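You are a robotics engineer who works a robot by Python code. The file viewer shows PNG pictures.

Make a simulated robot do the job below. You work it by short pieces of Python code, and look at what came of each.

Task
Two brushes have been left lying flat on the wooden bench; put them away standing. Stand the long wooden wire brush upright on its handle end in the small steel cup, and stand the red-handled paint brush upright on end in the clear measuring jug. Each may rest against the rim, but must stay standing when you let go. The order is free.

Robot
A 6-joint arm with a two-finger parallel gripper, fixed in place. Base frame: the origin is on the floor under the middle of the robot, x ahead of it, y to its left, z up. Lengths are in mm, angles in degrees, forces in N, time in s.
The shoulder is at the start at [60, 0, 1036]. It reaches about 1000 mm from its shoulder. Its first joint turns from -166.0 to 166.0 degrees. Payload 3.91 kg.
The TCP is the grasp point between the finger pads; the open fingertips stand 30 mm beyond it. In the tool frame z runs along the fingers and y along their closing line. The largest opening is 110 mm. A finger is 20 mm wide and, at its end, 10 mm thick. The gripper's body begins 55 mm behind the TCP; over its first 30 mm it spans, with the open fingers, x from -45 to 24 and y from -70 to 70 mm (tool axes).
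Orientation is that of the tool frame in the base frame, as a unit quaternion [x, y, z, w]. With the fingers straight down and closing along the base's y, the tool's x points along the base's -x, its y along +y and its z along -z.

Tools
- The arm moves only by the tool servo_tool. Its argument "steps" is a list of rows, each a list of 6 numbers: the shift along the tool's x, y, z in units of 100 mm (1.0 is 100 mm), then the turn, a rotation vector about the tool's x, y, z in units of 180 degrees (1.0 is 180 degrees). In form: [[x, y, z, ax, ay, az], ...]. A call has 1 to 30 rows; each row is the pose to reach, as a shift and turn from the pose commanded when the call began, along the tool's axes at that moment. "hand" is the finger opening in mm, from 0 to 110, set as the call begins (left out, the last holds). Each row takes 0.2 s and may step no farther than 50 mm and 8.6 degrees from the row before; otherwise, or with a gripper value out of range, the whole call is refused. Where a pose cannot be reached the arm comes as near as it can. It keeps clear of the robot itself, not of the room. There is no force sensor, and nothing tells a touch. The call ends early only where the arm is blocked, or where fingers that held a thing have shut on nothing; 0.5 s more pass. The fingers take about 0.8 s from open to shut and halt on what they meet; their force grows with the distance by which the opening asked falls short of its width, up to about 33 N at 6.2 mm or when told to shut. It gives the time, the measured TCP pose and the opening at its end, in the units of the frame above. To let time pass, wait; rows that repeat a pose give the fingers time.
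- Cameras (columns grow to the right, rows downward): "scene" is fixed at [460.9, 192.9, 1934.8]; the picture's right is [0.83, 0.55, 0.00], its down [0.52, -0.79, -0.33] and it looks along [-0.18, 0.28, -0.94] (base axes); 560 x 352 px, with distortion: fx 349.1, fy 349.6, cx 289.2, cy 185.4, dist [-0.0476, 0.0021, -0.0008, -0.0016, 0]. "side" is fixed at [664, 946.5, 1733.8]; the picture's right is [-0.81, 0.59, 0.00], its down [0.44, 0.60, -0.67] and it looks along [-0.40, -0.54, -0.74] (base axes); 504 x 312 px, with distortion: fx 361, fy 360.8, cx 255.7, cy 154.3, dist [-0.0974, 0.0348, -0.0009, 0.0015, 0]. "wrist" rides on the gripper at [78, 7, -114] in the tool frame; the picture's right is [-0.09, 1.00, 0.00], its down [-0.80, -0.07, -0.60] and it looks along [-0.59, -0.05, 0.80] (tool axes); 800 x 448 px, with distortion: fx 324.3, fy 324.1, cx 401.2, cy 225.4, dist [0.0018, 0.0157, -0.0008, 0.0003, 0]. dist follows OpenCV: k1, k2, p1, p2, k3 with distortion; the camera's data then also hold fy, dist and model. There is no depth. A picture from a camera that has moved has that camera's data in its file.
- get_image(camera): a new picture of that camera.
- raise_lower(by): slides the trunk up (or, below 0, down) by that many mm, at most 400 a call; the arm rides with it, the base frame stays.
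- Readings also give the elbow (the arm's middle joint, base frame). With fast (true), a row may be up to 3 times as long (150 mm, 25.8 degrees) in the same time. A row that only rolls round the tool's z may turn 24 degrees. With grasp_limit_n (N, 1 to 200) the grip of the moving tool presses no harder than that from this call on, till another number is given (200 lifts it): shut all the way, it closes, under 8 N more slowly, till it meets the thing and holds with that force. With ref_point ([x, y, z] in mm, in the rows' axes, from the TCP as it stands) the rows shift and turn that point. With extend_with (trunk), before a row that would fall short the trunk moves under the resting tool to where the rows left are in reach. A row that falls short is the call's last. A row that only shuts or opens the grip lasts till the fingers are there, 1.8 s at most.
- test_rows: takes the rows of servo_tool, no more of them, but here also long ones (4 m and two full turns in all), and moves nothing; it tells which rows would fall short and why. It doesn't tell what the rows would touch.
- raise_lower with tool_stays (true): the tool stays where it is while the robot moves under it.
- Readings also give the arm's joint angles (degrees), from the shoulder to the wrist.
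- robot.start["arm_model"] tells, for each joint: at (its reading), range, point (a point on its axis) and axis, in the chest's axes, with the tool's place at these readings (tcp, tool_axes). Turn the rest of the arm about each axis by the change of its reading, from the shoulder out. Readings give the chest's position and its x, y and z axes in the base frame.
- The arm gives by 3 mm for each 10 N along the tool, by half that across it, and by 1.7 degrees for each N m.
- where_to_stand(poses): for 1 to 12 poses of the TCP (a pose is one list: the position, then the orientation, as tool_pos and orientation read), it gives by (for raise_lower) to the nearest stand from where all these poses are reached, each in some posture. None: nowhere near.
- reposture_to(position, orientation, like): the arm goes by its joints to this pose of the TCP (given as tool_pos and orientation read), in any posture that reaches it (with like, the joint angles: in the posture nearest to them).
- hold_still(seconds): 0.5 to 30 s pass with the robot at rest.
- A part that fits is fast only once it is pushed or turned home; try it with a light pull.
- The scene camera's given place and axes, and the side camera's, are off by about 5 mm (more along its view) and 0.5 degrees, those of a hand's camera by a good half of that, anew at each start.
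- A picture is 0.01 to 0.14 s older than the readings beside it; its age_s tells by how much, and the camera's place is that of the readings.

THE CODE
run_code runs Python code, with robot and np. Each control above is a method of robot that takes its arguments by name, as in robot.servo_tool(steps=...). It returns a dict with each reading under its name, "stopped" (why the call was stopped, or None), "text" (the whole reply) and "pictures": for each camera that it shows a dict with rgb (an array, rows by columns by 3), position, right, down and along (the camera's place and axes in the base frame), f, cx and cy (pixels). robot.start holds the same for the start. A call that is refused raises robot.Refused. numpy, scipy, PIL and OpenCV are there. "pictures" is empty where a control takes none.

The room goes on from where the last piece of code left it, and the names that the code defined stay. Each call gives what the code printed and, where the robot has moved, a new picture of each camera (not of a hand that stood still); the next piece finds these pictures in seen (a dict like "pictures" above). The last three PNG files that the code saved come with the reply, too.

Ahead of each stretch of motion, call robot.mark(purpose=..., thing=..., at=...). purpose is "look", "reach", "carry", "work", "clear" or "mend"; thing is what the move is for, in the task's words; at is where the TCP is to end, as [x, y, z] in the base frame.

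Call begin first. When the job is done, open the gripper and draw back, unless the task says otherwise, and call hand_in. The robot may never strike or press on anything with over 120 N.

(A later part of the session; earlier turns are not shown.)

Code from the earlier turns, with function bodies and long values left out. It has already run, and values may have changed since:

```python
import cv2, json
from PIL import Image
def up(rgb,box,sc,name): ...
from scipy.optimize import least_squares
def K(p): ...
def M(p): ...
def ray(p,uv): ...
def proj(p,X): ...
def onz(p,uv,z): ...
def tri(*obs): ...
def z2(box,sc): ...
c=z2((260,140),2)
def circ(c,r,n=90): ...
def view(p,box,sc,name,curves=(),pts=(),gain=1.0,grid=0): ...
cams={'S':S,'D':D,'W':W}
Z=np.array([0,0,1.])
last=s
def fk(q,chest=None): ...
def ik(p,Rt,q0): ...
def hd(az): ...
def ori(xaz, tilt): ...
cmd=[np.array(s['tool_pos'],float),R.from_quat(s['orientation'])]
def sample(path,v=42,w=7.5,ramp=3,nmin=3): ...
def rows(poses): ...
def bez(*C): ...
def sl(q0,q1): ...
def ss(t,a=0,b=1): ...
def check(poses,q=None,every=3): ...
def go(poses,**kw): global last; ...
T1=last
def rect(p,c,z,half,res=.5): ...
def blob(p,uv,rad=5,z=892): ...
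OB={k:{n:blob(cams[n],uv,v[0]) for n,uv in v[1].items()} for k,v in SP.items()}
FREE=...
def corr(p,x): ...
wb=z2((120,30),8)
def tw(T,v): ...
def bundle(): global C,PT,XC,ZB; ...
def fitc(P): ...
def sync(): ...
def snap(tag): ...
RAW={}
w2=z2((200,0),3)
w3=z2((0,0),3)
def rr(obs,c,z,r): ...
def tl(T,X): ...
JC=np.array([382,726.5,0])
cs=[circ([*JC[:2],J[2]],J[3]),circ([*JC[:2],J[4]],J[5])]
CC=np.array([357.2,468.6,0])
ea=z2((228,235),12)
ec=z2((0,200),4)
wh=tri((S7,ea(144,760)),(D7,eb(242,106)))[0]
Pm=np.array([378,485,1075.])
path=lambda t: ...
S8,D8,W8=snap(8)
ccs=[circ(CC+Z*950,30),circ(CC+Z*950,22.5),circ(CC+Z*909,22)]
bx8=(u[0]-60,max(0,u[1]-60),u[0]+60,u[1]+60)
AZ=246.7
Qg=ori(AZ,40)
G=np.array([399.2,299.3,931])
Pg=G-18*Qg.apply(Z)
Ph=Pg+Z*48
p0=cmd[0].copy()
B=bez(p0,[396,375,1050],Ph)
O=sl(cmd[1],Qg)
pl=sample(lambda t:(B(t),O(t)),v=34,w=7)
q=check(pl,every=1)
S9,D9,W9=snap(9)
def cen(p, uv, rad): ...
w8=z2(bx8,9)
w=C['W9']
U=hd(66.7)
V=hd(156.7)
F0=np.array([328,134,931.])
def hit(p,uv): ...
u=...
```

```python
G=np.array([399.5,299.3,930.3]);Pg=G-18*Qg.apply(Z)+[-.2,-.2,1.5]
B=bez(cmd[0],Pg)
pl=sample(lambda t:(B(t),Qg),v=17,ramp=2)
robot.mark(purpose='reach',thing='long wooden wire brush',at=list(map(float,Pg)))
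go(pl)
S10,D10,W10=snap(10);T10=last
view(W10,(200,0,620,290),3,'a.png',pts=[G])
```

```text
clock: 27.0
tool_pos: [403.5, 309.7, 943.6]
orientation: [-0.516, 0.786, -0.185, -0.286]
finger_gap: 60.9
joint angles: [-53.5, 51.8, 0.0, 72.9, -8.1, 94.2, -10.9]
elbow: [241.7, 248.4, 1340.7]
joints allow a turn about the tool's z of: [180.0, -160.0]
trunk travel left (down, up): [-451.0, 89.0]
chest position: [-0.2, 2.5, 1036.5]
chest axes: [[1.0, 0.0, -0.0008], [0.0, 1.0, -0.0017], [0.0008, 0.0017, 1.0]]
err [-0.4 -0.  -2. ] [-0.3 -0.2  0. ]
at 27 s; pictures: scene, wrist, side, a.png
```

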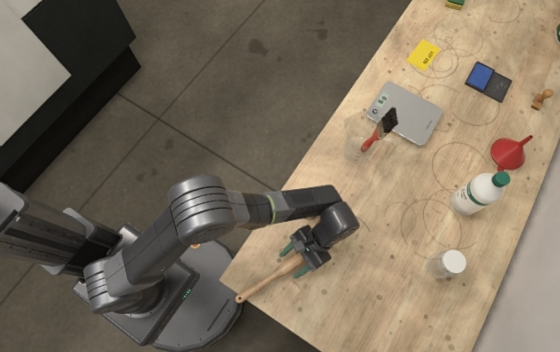

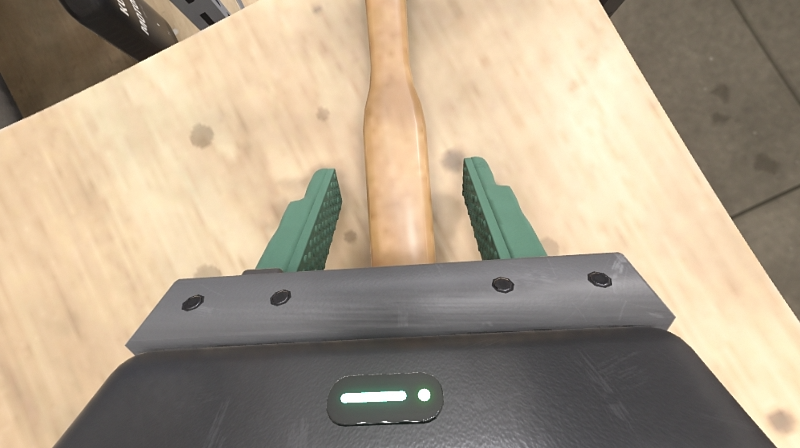

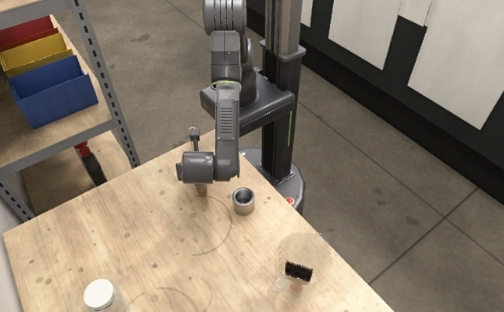

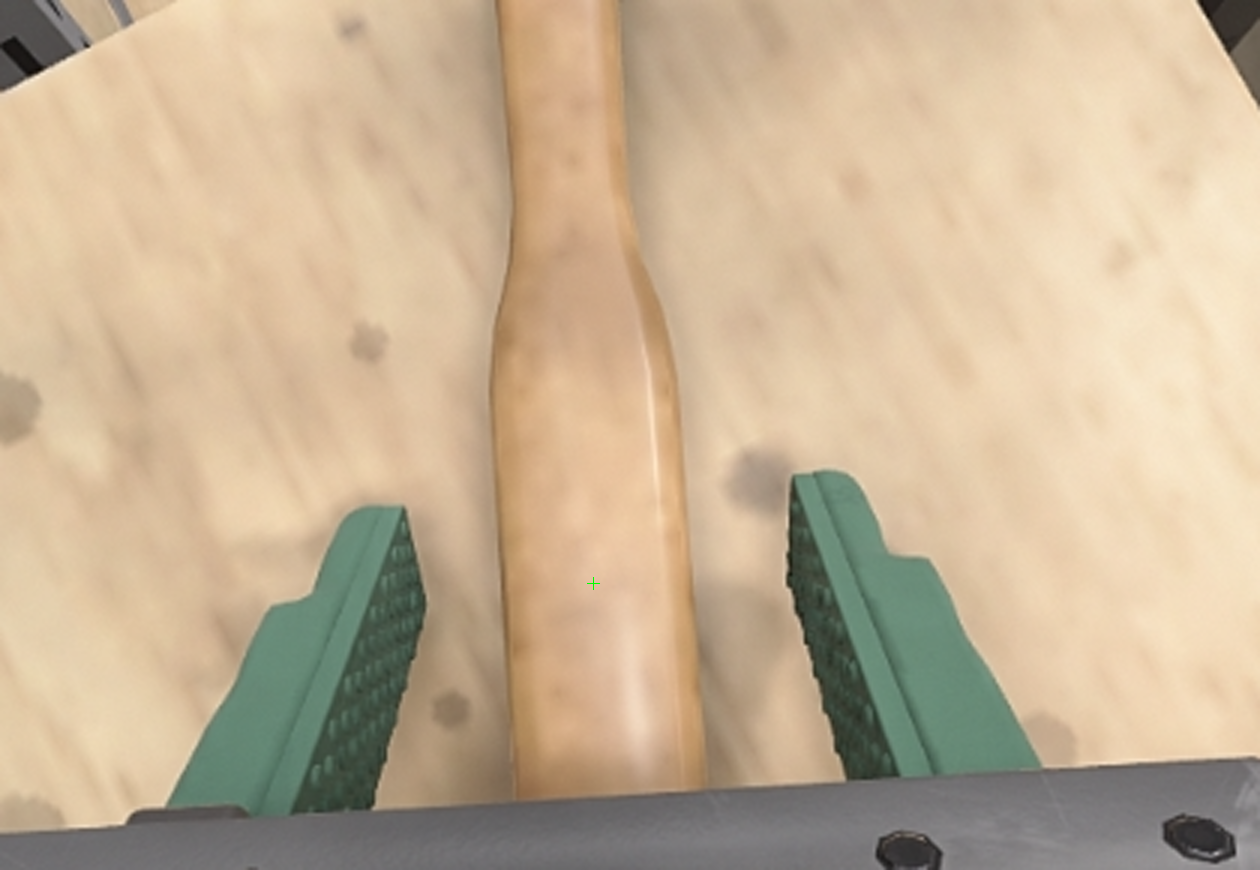

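```python
go([(cmd[0],cmd[1])],hand=0)
S11,D11,W11=snap(11);T11=last
foot=onz(C['S'],ea(97,797),932);print(foot);ft=tl(T10,foot);print(ft,tl(T11,foot));ft[1]=0
ht=tl(T10,PT['whole']);print(ht)
CC=np.array([357.4,468.0,0]);PHI=25
Q1=ori(180+PHI,-49);P1_=CC+Z*972-Q1.apply(ft);print(P1_)
p0=cmd[0].copy();B=bez(p0,p0+[0,0,120],[385,370,1185],P1_)
path=lambda t:(B(t),ori(AZ+(180+PHI-AZ)*ss(t,.03,.9),40-89*ss(t,.04,.98)))
pl=sample(path,v=34,w=7);print(len(pl));check(pl,every=2)
for p,Q in pl:
    f=p+Q.apply(ft);print(p,f,round(np.linalg.norm((f-CC)[:2])))
check([(P1_-Z*d,Q1) for d in(0,30,63)],q=check(pl,every=99),every=1)
view(W11,(200,0,620,290),3,'a.png',pts=[G]);view(S11,(228,235,328,312),10,'b.png',pts=[PT['whole']])
```

```text
clock: 27.9
tool_pos: [404.0, 310.4, 945.2]
orientation: [-0.517, 0.785, -0.184, -0.287]
finger_gap: 29.4
joint angles: [-53.6, 51.9, 0.0, 72.7, -8.0, 94.5, -10.9]
elbow: [244.7, 246.3, 1343.5]
joints allow a turn about the tool's z of: [180.0, -160.0]
trunk travel left (down, up): [-451.0, 89.0]
chest position: [-0.3, 2.3, 1036.6]
chest axes: [[1.0, -0.0001, -0.0007], [0.0001, 1.0, -0.0014], [0.0007, 0.0014, 1.0]]
err [ 0.1  0.7 -0.4] [-0.4 -0.1 -0.2]
[328.6 133.3 932. ]
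[139.8  -1.7 131.7] [139.3  -1.3 133.5]
[134.6  -1.3 116.9]
[ 350.5  464.8 1163.9]
19
0 [403.9 309.8 953.3] [-53.7  51.3   0.   72.7  -8.4  95.3 -10.8] 0.0
2 [ 402.5  314.1 1001.5] [-53.3  46.    0.   71.6  -6.6  98.1  -9.8] 0.0
4 [ 399.2  324.4 1046.8] [-52.6  38.2   0.   72.5  -2.2  93.5  -4.8] 0.0
6 [ 395.5  335.6 1077.1] [-52.7  31.6   0.   75.2   0.3  85.6   1.4] 0.0
8 [ 391.4  348.  1101.6] [-54.1  25.5   0.   79.2  -0.   75.5   9.1] 0.0
10 [ 386.5  362.4 1122.7] [-57.2  20.4   0.   84.2  -4.2  64.2  19.7] 0.0
12 [ 380.6  379.8 1141. ] [-61.8  16.7   0.   89.9 -14.4  52.8  35.3] 0.0
14 [ 372.5  403.1 1156.9] [-67.2  15.4   0.   95.8 -33.3  43.9  58.7] 0.0
16 [ 357.9  444.2 1166.3] [-72.3  18.    0.   98.7 -56.   41.3  83.9] 0.0
18 [ 350.5  464.8 1163.9] [-74.   20.1   0.   97.  -57.9  42.4  86.7] 0.0
[403.9 309.8 953.3] [328.  133.8 942.3] 336
[403.6 310.7 972. ] [326.8 135.1 959.9] 334
[ 402.5  314.1 1001.5] [319.8 142.4 977.9] 328
[ 400.8  319.2 1027.6] [310.  155.7 984.4] 316
[ 399.2  324.4 1046.8] [302.1 171.  984.4] 302
[ 397.4  329.9 1062.9] [296.2 188.2 981.9] 286
[ 395.5  335.6 1077.1] [292.5 207.1 978.3] 269
[ 393.5  341.6 1089.9] [291.1 227.4 974.3] 250
[ 391.4  348.  1101.6] [292.2 248.8 970.5] 229
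[ 389.   354.9 1112.5] [295.6 270.9 967.3] 207
[ 386.5  362.4 1122.7] [301.4 293.6 964.9] 183
[ 383.7  370.6 1132.2] [309.3 316.5 963.6] 159
[ 380.6  379.8 1141. ] [319.2 339.7 963.6] 134
[ 376.9  390.3 1149.3] [330.6 363.2 965. ] 108
[ 372.5  403.1 1156.9] [343.2 387.7 967.7] 82
[ 366.3  420.6 1163.4] [355.8 415.5 971.8] 53
[ 357.9  444.2 1166.3] [362.2 446.2 974.4] 22
[ 352.3  459.7 1164.9] [359.3 462.9 973. ] 5
[ 350.5  464.8 1163.9] [357.4 468.  972. ] 0
0 [403.9 309.8 953.3] [-53.7  51.3   0.   72.7  -8.4  95.3 -10.8] 0.0
18 [ 350.5  464.8 1163.9] [-74.   20.1   0.   97.  -57.9  42.4  86.7] 0.0
0 [ 350.5  464.8 1163.9] [-74.   20.1   0.   97.  -57.9  42.4  86.7] 0.0
1 [ 350.5  464.8 1133.9] [-73.3  22.1   0.  100.2 -63.1  39.2  93.2] 0.0
2 [ 350.5  464.8 1100.9] [-72.4  24.7   0.  103.3 -70.1  36.2 101.2] 0.0
at 28 s; pictures: scene, wrist, side, a.png, b.png
```

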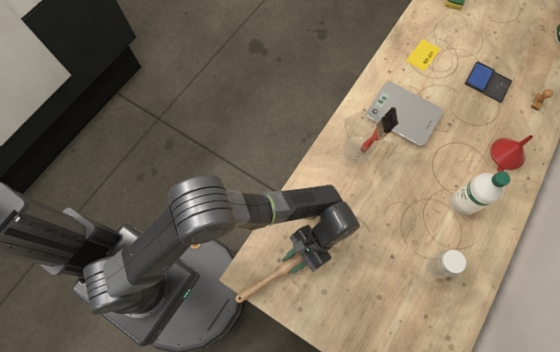

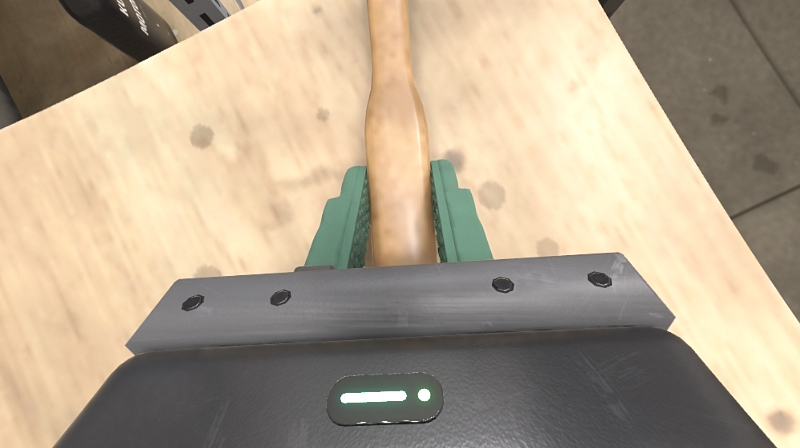

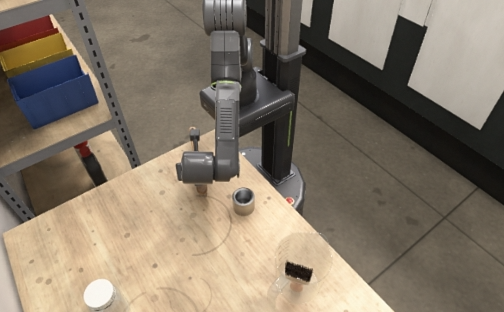

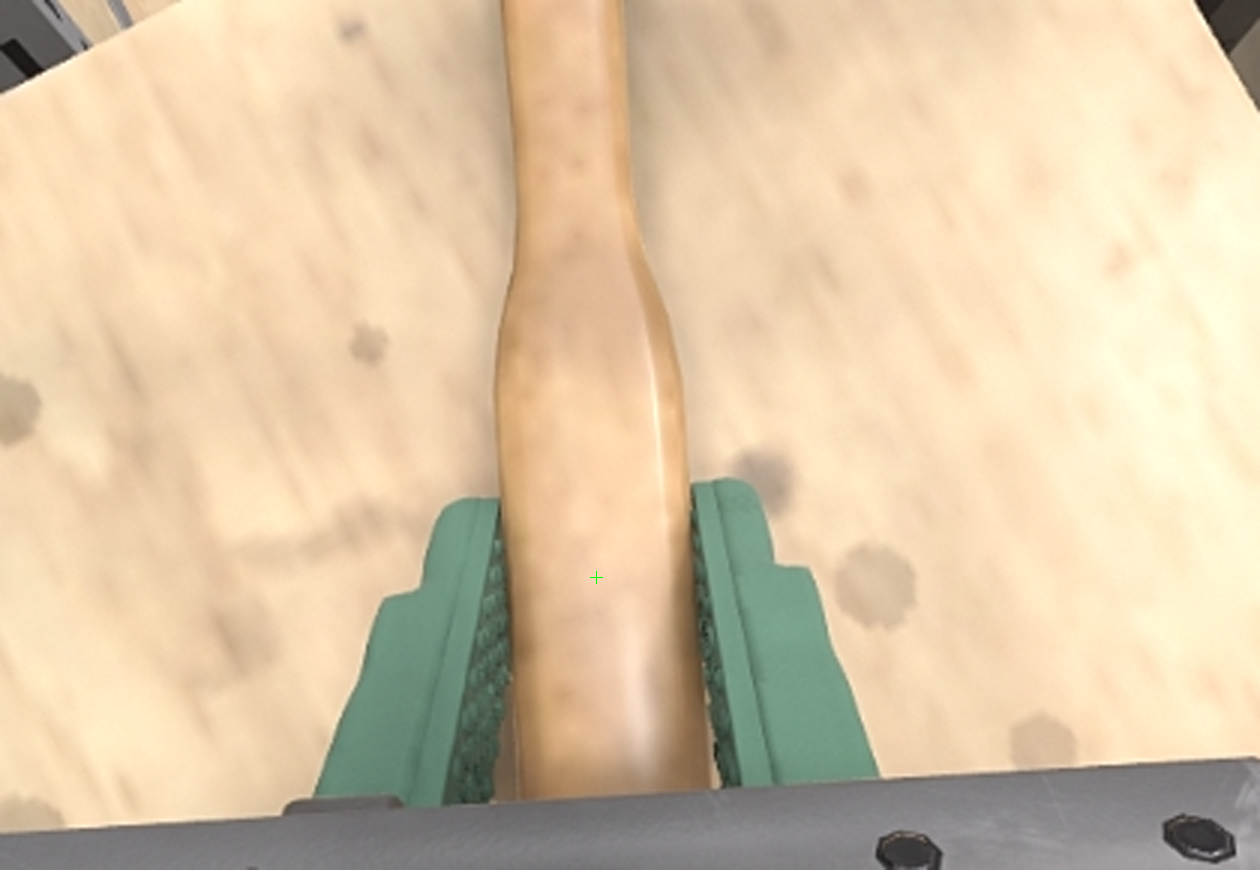

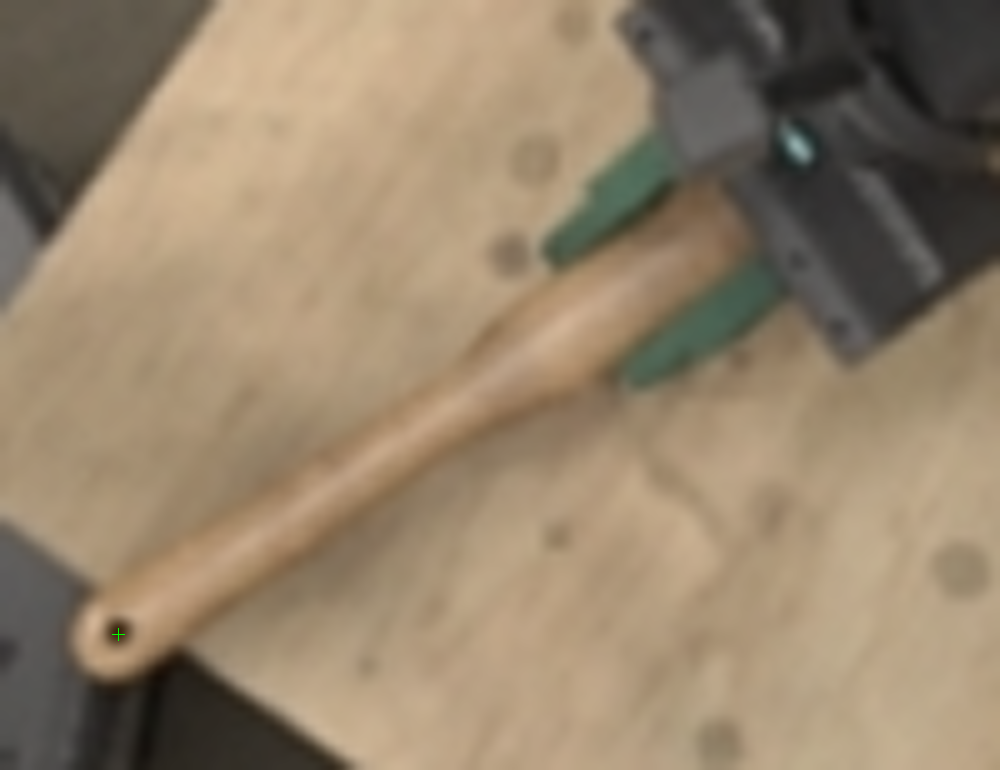

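```python
robot.mark(purpose='carry',thing='long wooden wire brush',at=list(map(float,P1_)))
go(pl)
S12,D12,W12=snap(12);T12=last
ft=np.array([139.5,0,132.6]);ut=tl(T11,np.array(T11['tool_pos'])+U);ut[1]=0;nt=np.cross([0,1,0],ut);print(ut,nt)
def axis(T): return np.array([tw(T,ft+ut*x) for x in range(0,272,6)])
ccs=[circ(CC+Z*949,29.5),circ(CC+Z*947,22),circ(CC+Z*909,22)]
view(W12,(200,0,620,290),3,'a.png')
view(D12,(205,110,285,225),10,'b.png',ccs[:2]+[axis(last)],pts=[tw(last,ft)])
view(S12,(280,150,350,225),14,'c.png',ccs[:2]+[axis(last)],pts=[tw(last,ft)])
```

```text
clock: 32.2
tool_pos: [349.5, 465.4, 1163.3]
orientation: [-0.197, 0.888, 0.09, 0.405]
finger_gap: 29.4
joint angles: [-74.1, 20.2, 0.0, 97.0, -58.0, 42.3, 87.0]
elbow: [87.7, 99.4, 1456.3]
joints allow a turn about the tool's z of: [80.0, -260.0]
trunk travel left (down, up): [-451.0, 89.0]
chest position: [1.4, 1.8, 1036.5]
chest axes: [[1.0, 0.0, 0.0], [0.0, 1.0, -0.0013], [0.0, 0.0013, 1.0]]
err [-1.   0.6 -0.6] [-0. -0. -0.]
[-0.8  0.  -0.6] [-0.6  0.   0.8]
at 32 s; pictures: scene, wrist, side, a.png, b.png, c.png
```

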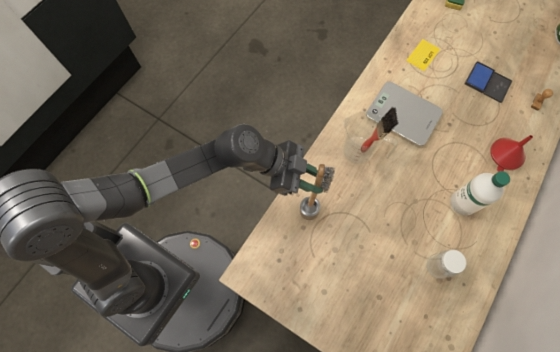

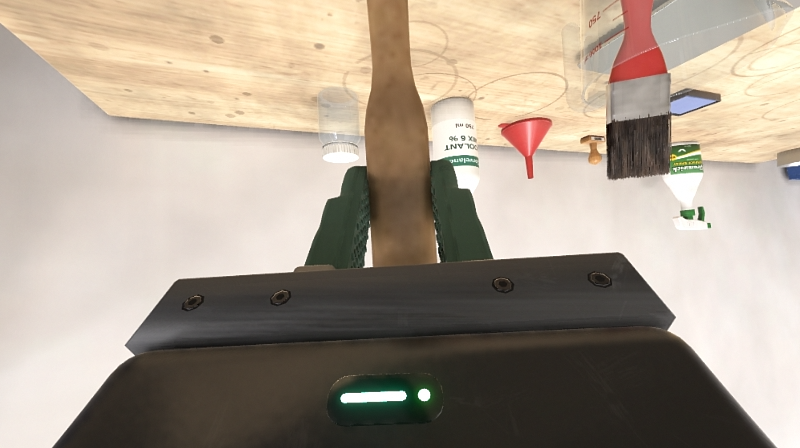

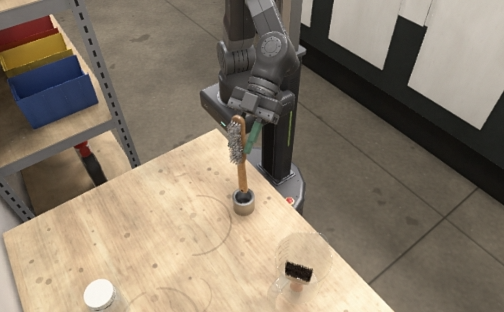

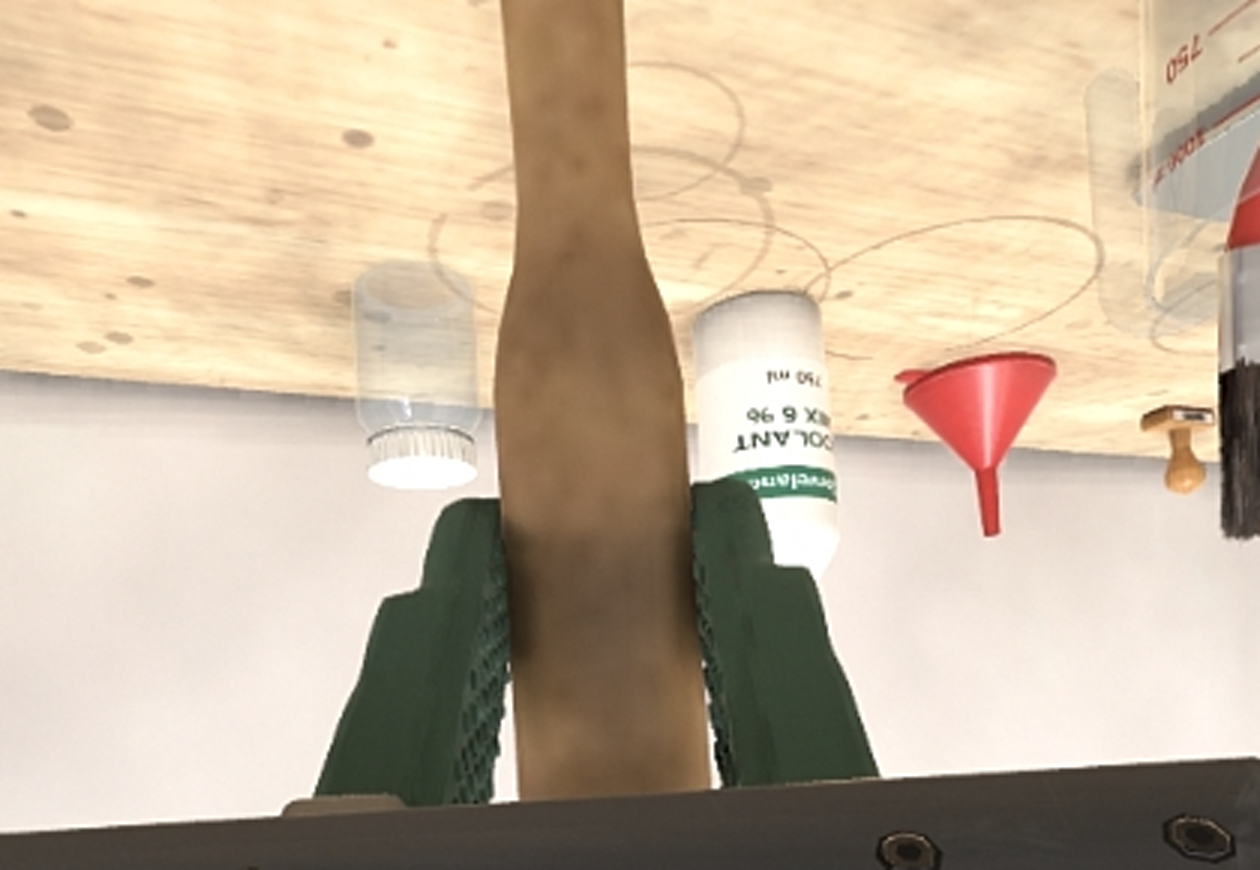

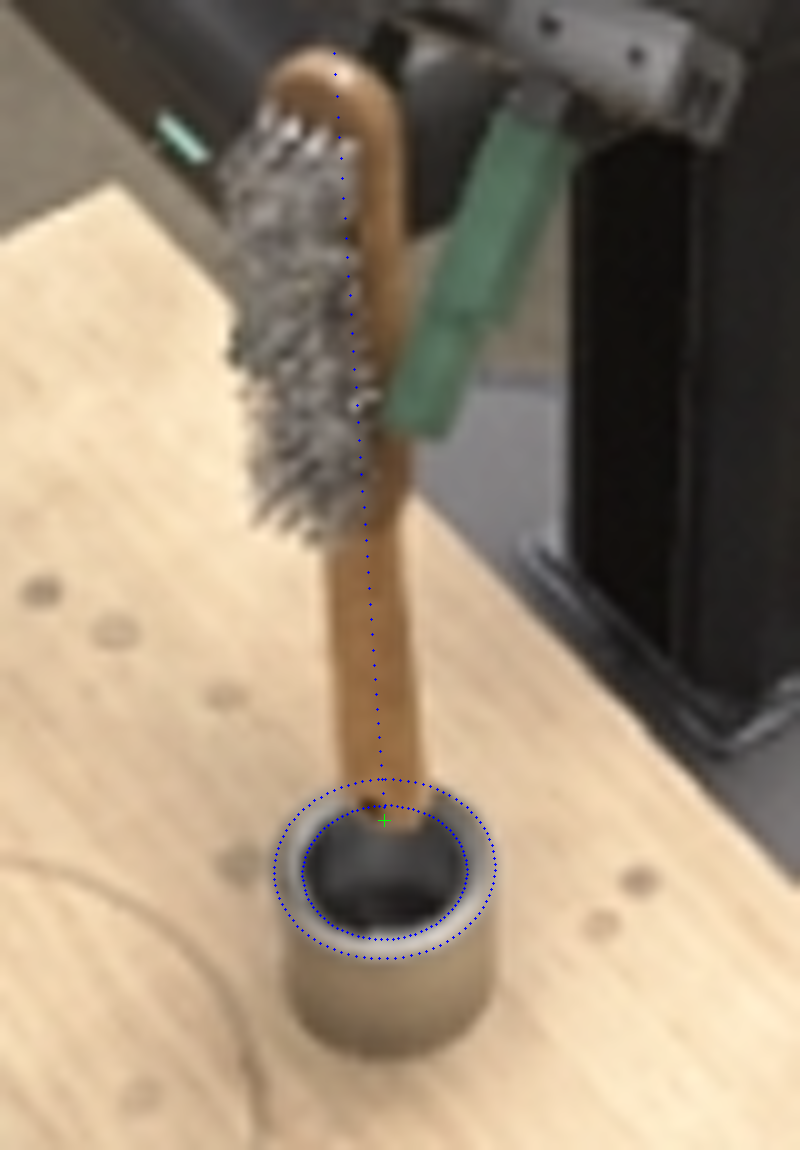

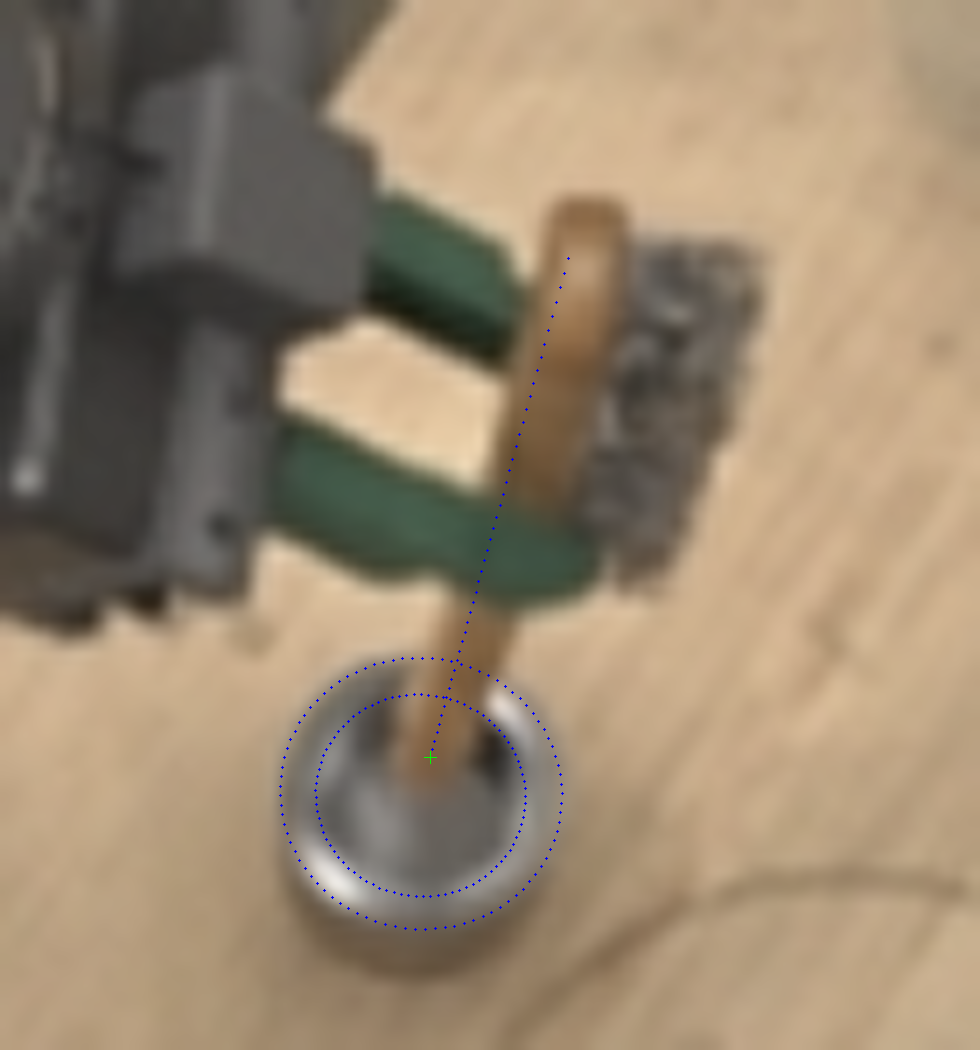

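```python
cc_=C
ridge=[('W8',w8(*u)) for u in[(226,560),(300,345),(540,232),(848,560),(760,790),(540,888),(320,795)]]+[('W1',wb(*u)) for u in[(655,400),(590,565),(400,655),(108,400),(190,195),(415,105)]]
boret=[('W8',w8(*u)) for u in[(803,560),(740,735),(273,560),(450,302)]]+[('W1',wb(*u)) for u in[(178,400),(250,235),(410,167),(570,230),(230,545),(400,622)]]
floor=[('W8',w8(*u)) for u in[(757,530),(700,685),(540,767),(400,715),(700,365)]]+[('W1',wb(*u)) for u in[(610,432),(565,468),(535,520)]]
r=least_squares(lambda x:rr(ridge,x[:2],x[2],x[3])+rr(boret,x[:2],x[4],x[5])+rr(floor,x[:2],x[6],x[5]),[357,468,951,26,947,22,909]);print(r.x,r.fun);CF=r.x
view(C['W1'],(160,60,215,115),18,'a.png',[circ([*CF[:2],z],CF[5]) for z in(CF[6],)],gain=1)
im=C['W1']['rgb'][50:115,140:205].astype(float);Image.fromarray(np.clip(cv2.resize(im,None,fx=15,fy=15,interpolation=cv2.INTER_CUBIC)*3.5-80,0,255).astype(np.uint8)).save('b.png')
# brush centre line as the scene camera sees it, in the lean plane
sc_=z2((280,150),14);H=hd(PHI);Lt=hd(PHI+90)
def inplane(p,uv,X0):
    o,d=ray(p,uv);X=o+d*((X0-o)@Lt)/(d@Lt);return np.array([(X-CC)@H,X[2]])
for u in[(582,270),(540,450),(466,660),(436,755)]: print(inplane(S12,sc_(*u),tw(T12,ft)))
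print([( (tw(T12,ft+ut*x)-CC)@H,(tw(T12,ft+ut*x)-CC)@Lt) for x in(0,270)])
print([tl(T1,PT[k]) for k in('sc1','sc2','sc3','sc4')])
scr=[tl(T1,PT[k])*[-1,1,1] for k in('sc1','sc2','sc3','sc4')]
view(S12,(265,135,345,205),14,'c.png',pts=[tw(T12,x) for x in scr]+[tw(T12,[x,y,30]) for x in(-10,10) for y in(-14.7,-24.7)])
```

```text
[357.8 468.4 953.2  26.  950.6  21.9 907.9] [-0.2  0.2  0.1 -0.3  0.1  0.  -0.2 -0.4  0.5 -0.   0.2 -0.   0.2  0.3  0.1  0.2  0.2 -0.  -0.  -0.1 -0.2 -0.2 -0.3 -0.3  0.   0.5 -0.2 -0.1  0.   0.2 -0.2]
[   8.1 1236.7]
[   8.1 1156.5]
[   3.5 1037.7]
[  1.6 973. ]
[(np.float64(0.4200874162237702), np.float64(1.0378110557363773)), (np.float64(5.579804534731177), np.float64(0.9670190685278534))]
[array([ 24.1, -46.5, -63.6]), array([ 24. , -25.7, -63.6]), array([ 24.6,  24.5, -64. ]), array([ 24.3,  45.4, -63.6])]
at 32 s; pictures: a.png, b.png, c.png
```

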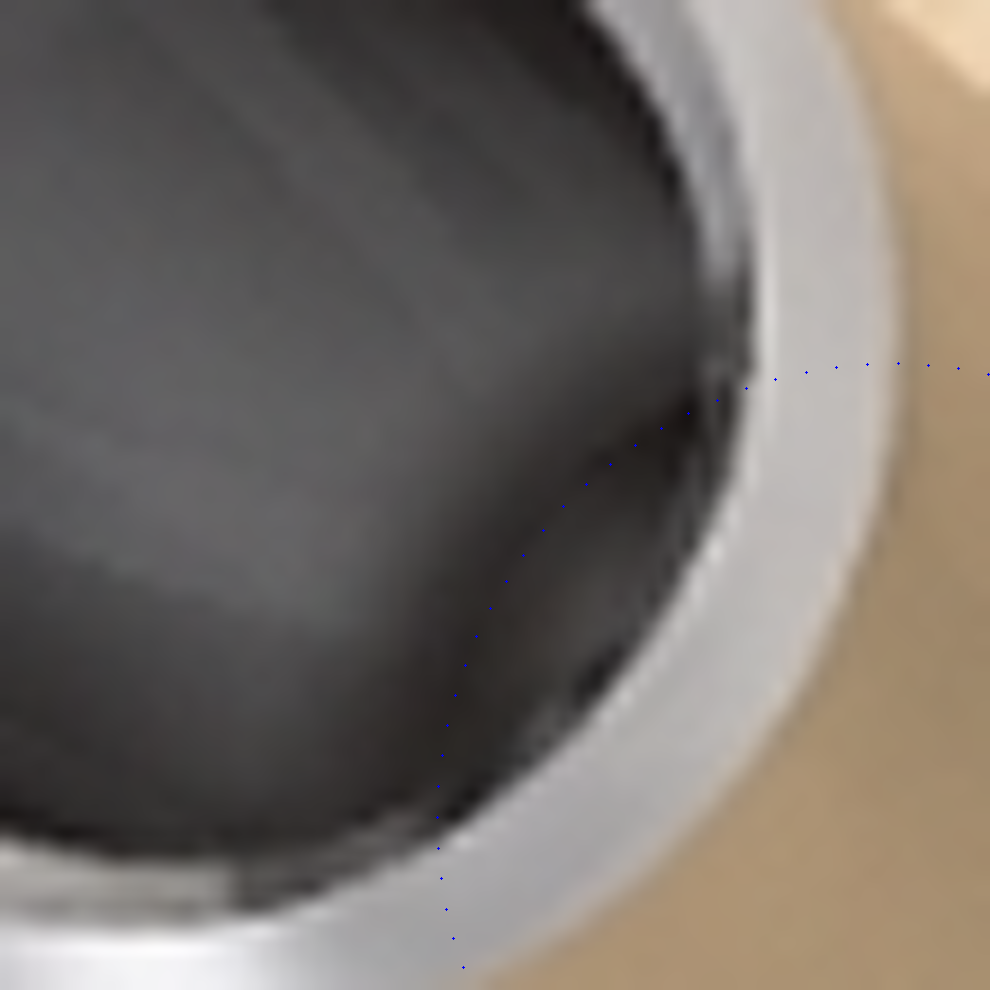

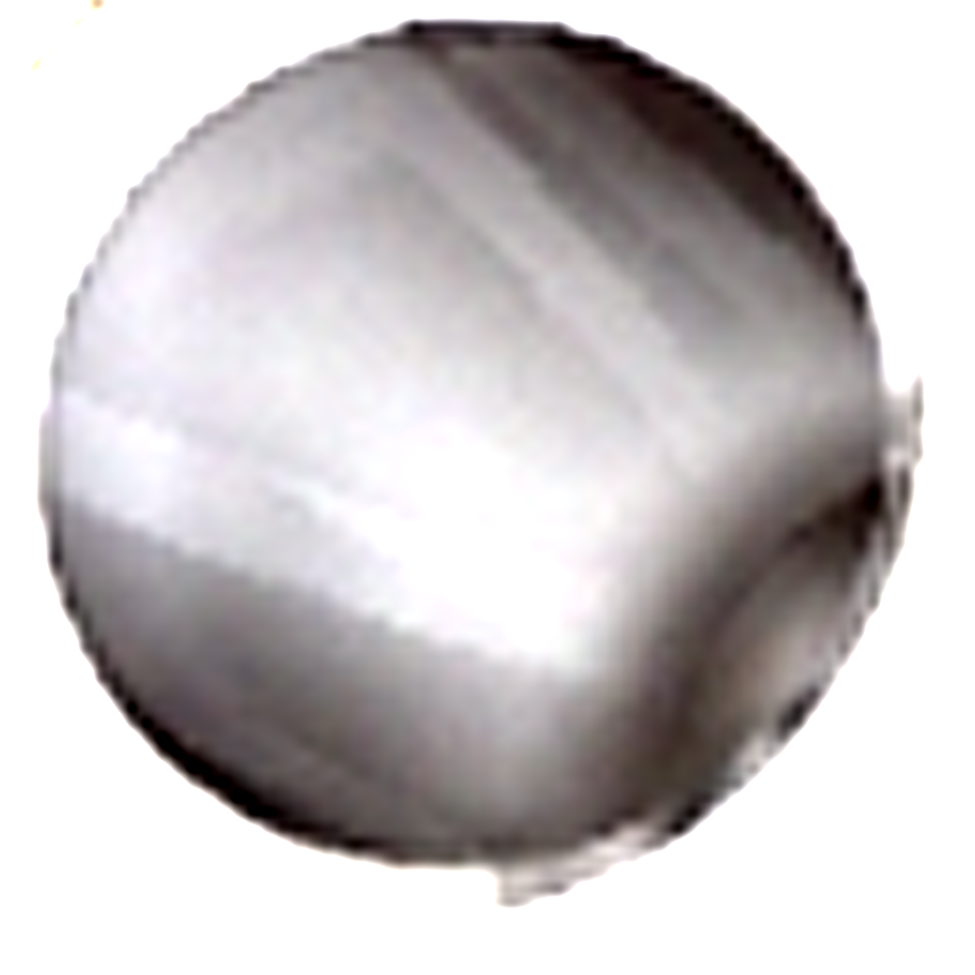

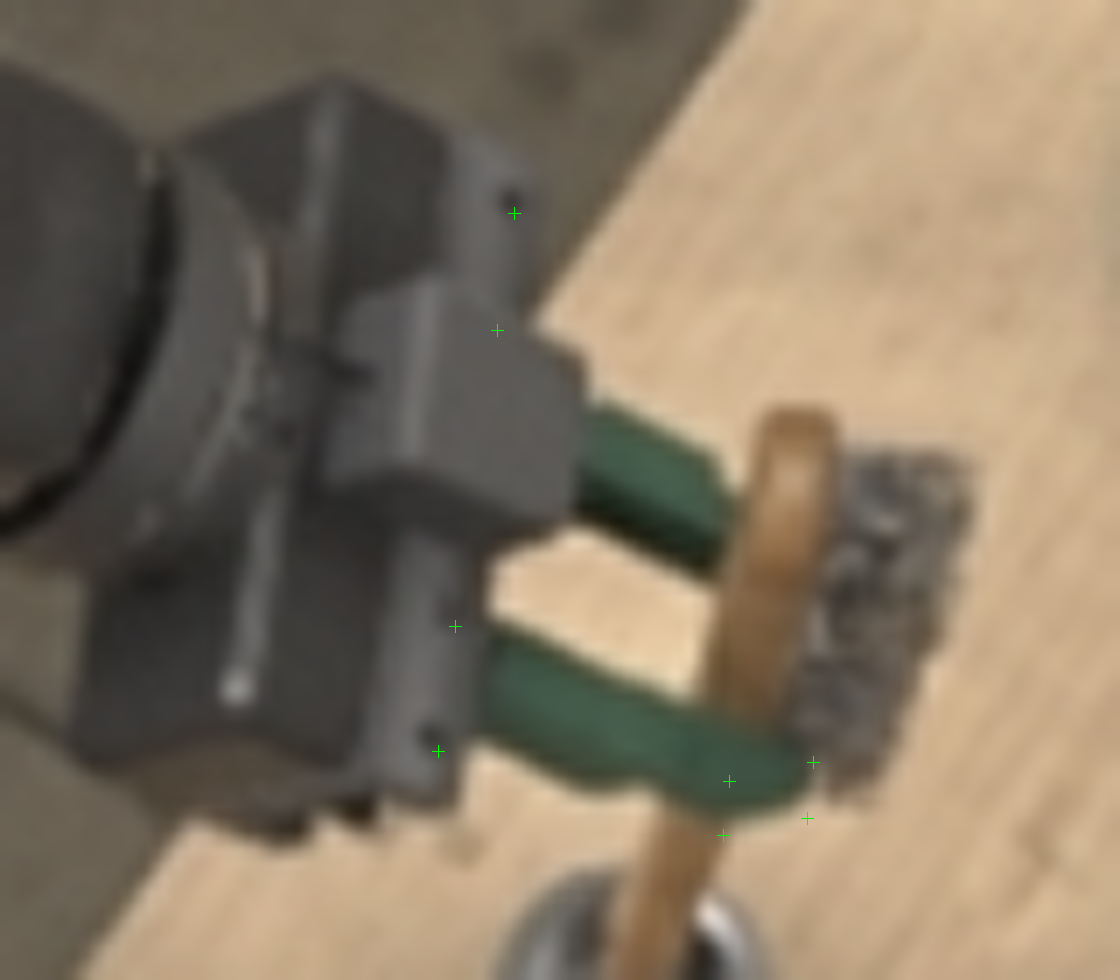

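```python
CC=np.array([357.7,468.3,0])
f0=cmd[0]+cmd[1].apply(ft);f1=CC+10*H-0.8*Lt+Z*910.5;Bf=bez(f0,CC+2*H+Z*930,f1)
def path(t):
    Q=ori(180+PHI,-49-.7*t);return Bf(t)-Q.apply(ft),Q
pl=sample(path,v=12,ramp=3);print(len(pl))
robot.mark(purpose='carry',thing='long wooden wire brush',at=list(map(float,pl[-1][0])))
go(pl)
S13,D13,W13=snap(13);T13=last
def rel(T): f=tw(T,ft)-CC;return np.array([f@H,f@Lt,f[2]])
print(rel(T13))
def edges(p):
    g=p['rgb'].astype(float).sum(2);out=[]
    for v in(5,30,60,90,100,110,150,245):
        row=g[v-2:v+3].mean(0);d=np.gradient(row)
        i=360+d[360:385].argmin();j=400+d[400:442].argmax()
        f=lambda i:i+.5*(d[i-1]-d[i+1])/(d[i-1]-2*d[i]+d[i+1])
        out.append((f(i),f(j)))
    return np.array(out).T
print(edges(W12));print(edges(W13))
ccs=[circ(CC+Z*949,29.5),circ(CC+Z*950.5,22)]
view(D13,(215,140,275,225),13,'b.png',ccs[:2]+[axis(last)],pts=[tw(last,ft)])
view(S13,(285,165,345,225),17,'c.png',ccs[:2]+[axis(last)],pts=[tw(last,ft)])
```

```text
8
clock: 34.1
tool_pos: [357.7, 467.0, 1100.2]
orientation: [-0.196, 0.887, 0.091, 0.409]
finger_gap: 29.4
joint angles: [-71.5, 25.2, 0.0, 102.6, -70.9, 35.7, 101.4]
elbow: [103.4, 132.1, 1445.7]
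joints allow a turn about the tool's z of: [70.0, -270.0]
trunk travel left (down, up): [-451.0, 89.0]
chest position: [1.5, 1.9, 1036.5]
chest axes: [[1.0, 0.0, -0.0001], [0.0, 1.0, -0.0014], [0.0001, 0.0014, 1.0]]
err [ 0.5 -0.2 -2.5] [-0.   0.2  0.1]
[  9.8  -1.  908. ]
[[366.8 369.  371.4 370.3 368.  365.8 365.2 371.2]
 [407.4 408.6 410.2 416.6 420.4 423.4 428.8 435.6]]
[[366.9 369.  371.5 370.4 368.  365.9 365.2 371.2]
 [407.3 408.6 410.3 416.5 420.5 423.5 428.7 435.6]]
at 34 s; pictures: scene, wrist, side, b.png, c.png
```

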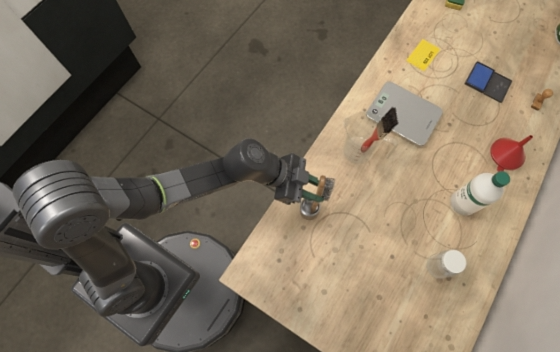

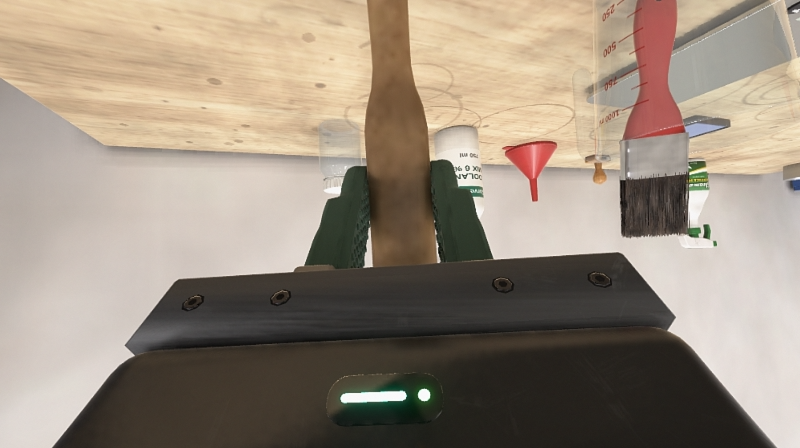

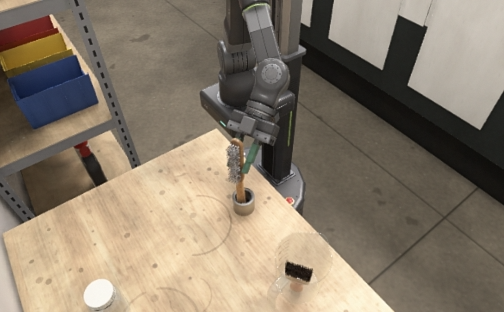

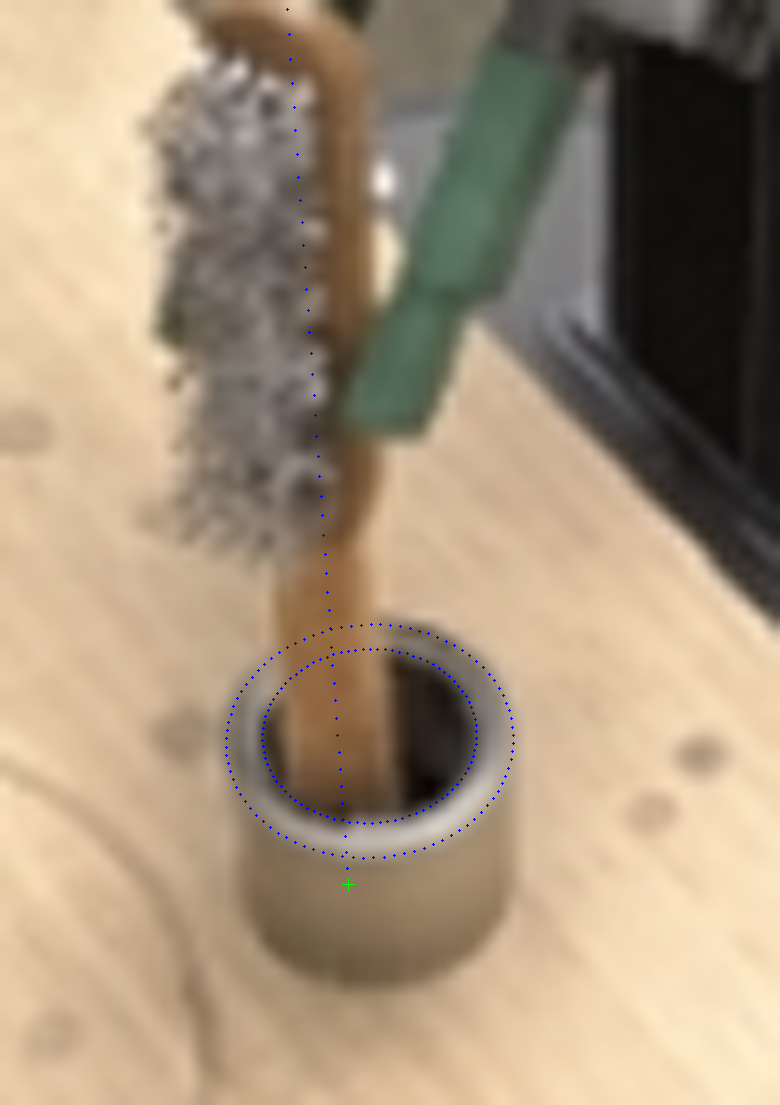

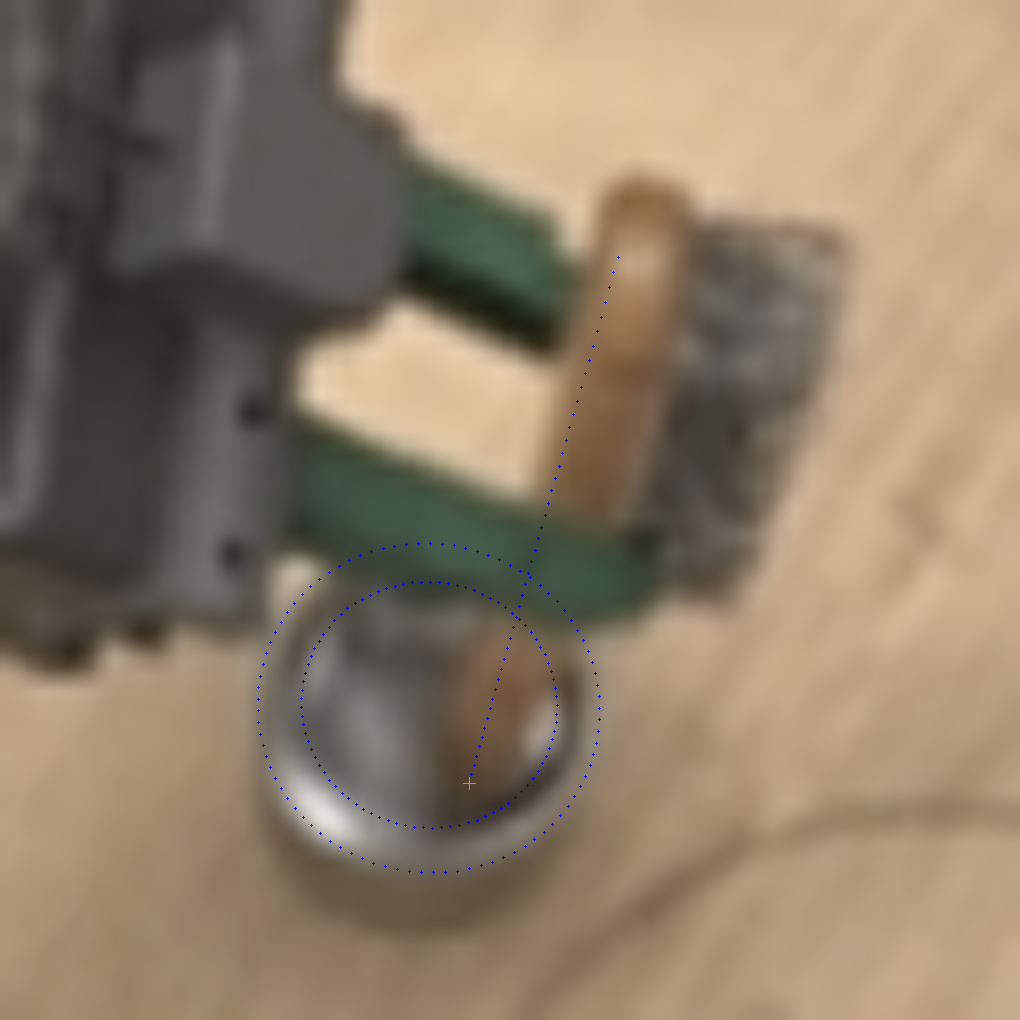

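```python
Pn=cmd[0]+2*H+.5*Lt-.4*Z
robot.mark(purpose='carry',thing='long wooden wire brush',at=list(map(float,Pn)))
go([((cmd[0]+Pn)/2,cmd[1]),(Pn,cmd[1])])
S14,D14,W14=snap(14);T14=last
print(rel(T14))
with np.printoptions(precision=2): print(edges(W14)-edges(W13))
view(D14,(215,140,275,225),13,'b.png',ccs[:2]+[axis(last)],pts=[tw(last,ft)])
view(S14,(285,165,345,225),17,'c.png',ccs[:2]+[axis(last)],pts=[tw(last,ft)])
```

```text
clock: 34.9
tool_pos: [357.7, 469.7, 1101.0]
orientation: [-0.195, 0.887, 0.09, 0.409]
finger_gap: 29.4
joint angles: [-71.5, 25.4, 0.0, 102.5, -71.0, 35.7, 101.4]
elbow: [104.5, 133.7, 1444.6]
joints allow a turn about the tool's z of: [70.0, -270.0]
trunk travel left (down, up): [-451.0, 89.0]
chest position: [1.5, 2.0, 1036.5]
chest axes: [[1.0, 0.0, -0.0001], [0.0, 1.0, -0.0014], [0.0001, 0.0014, 1.0]]
err [-1.1  1.2 -1.3] [0.1 0.2 0.1]
[ 10.9   1.3 908.8]
[[ 0.01  0.    0.02  0.01  0.    0.01  0.02  0.01]
 [-0.    0.05  0.01  0.07 -0.04  0.01  0.03 -0.  ]]
at 35 s; pictures: scene, wrist, side, b.png, c.png
```

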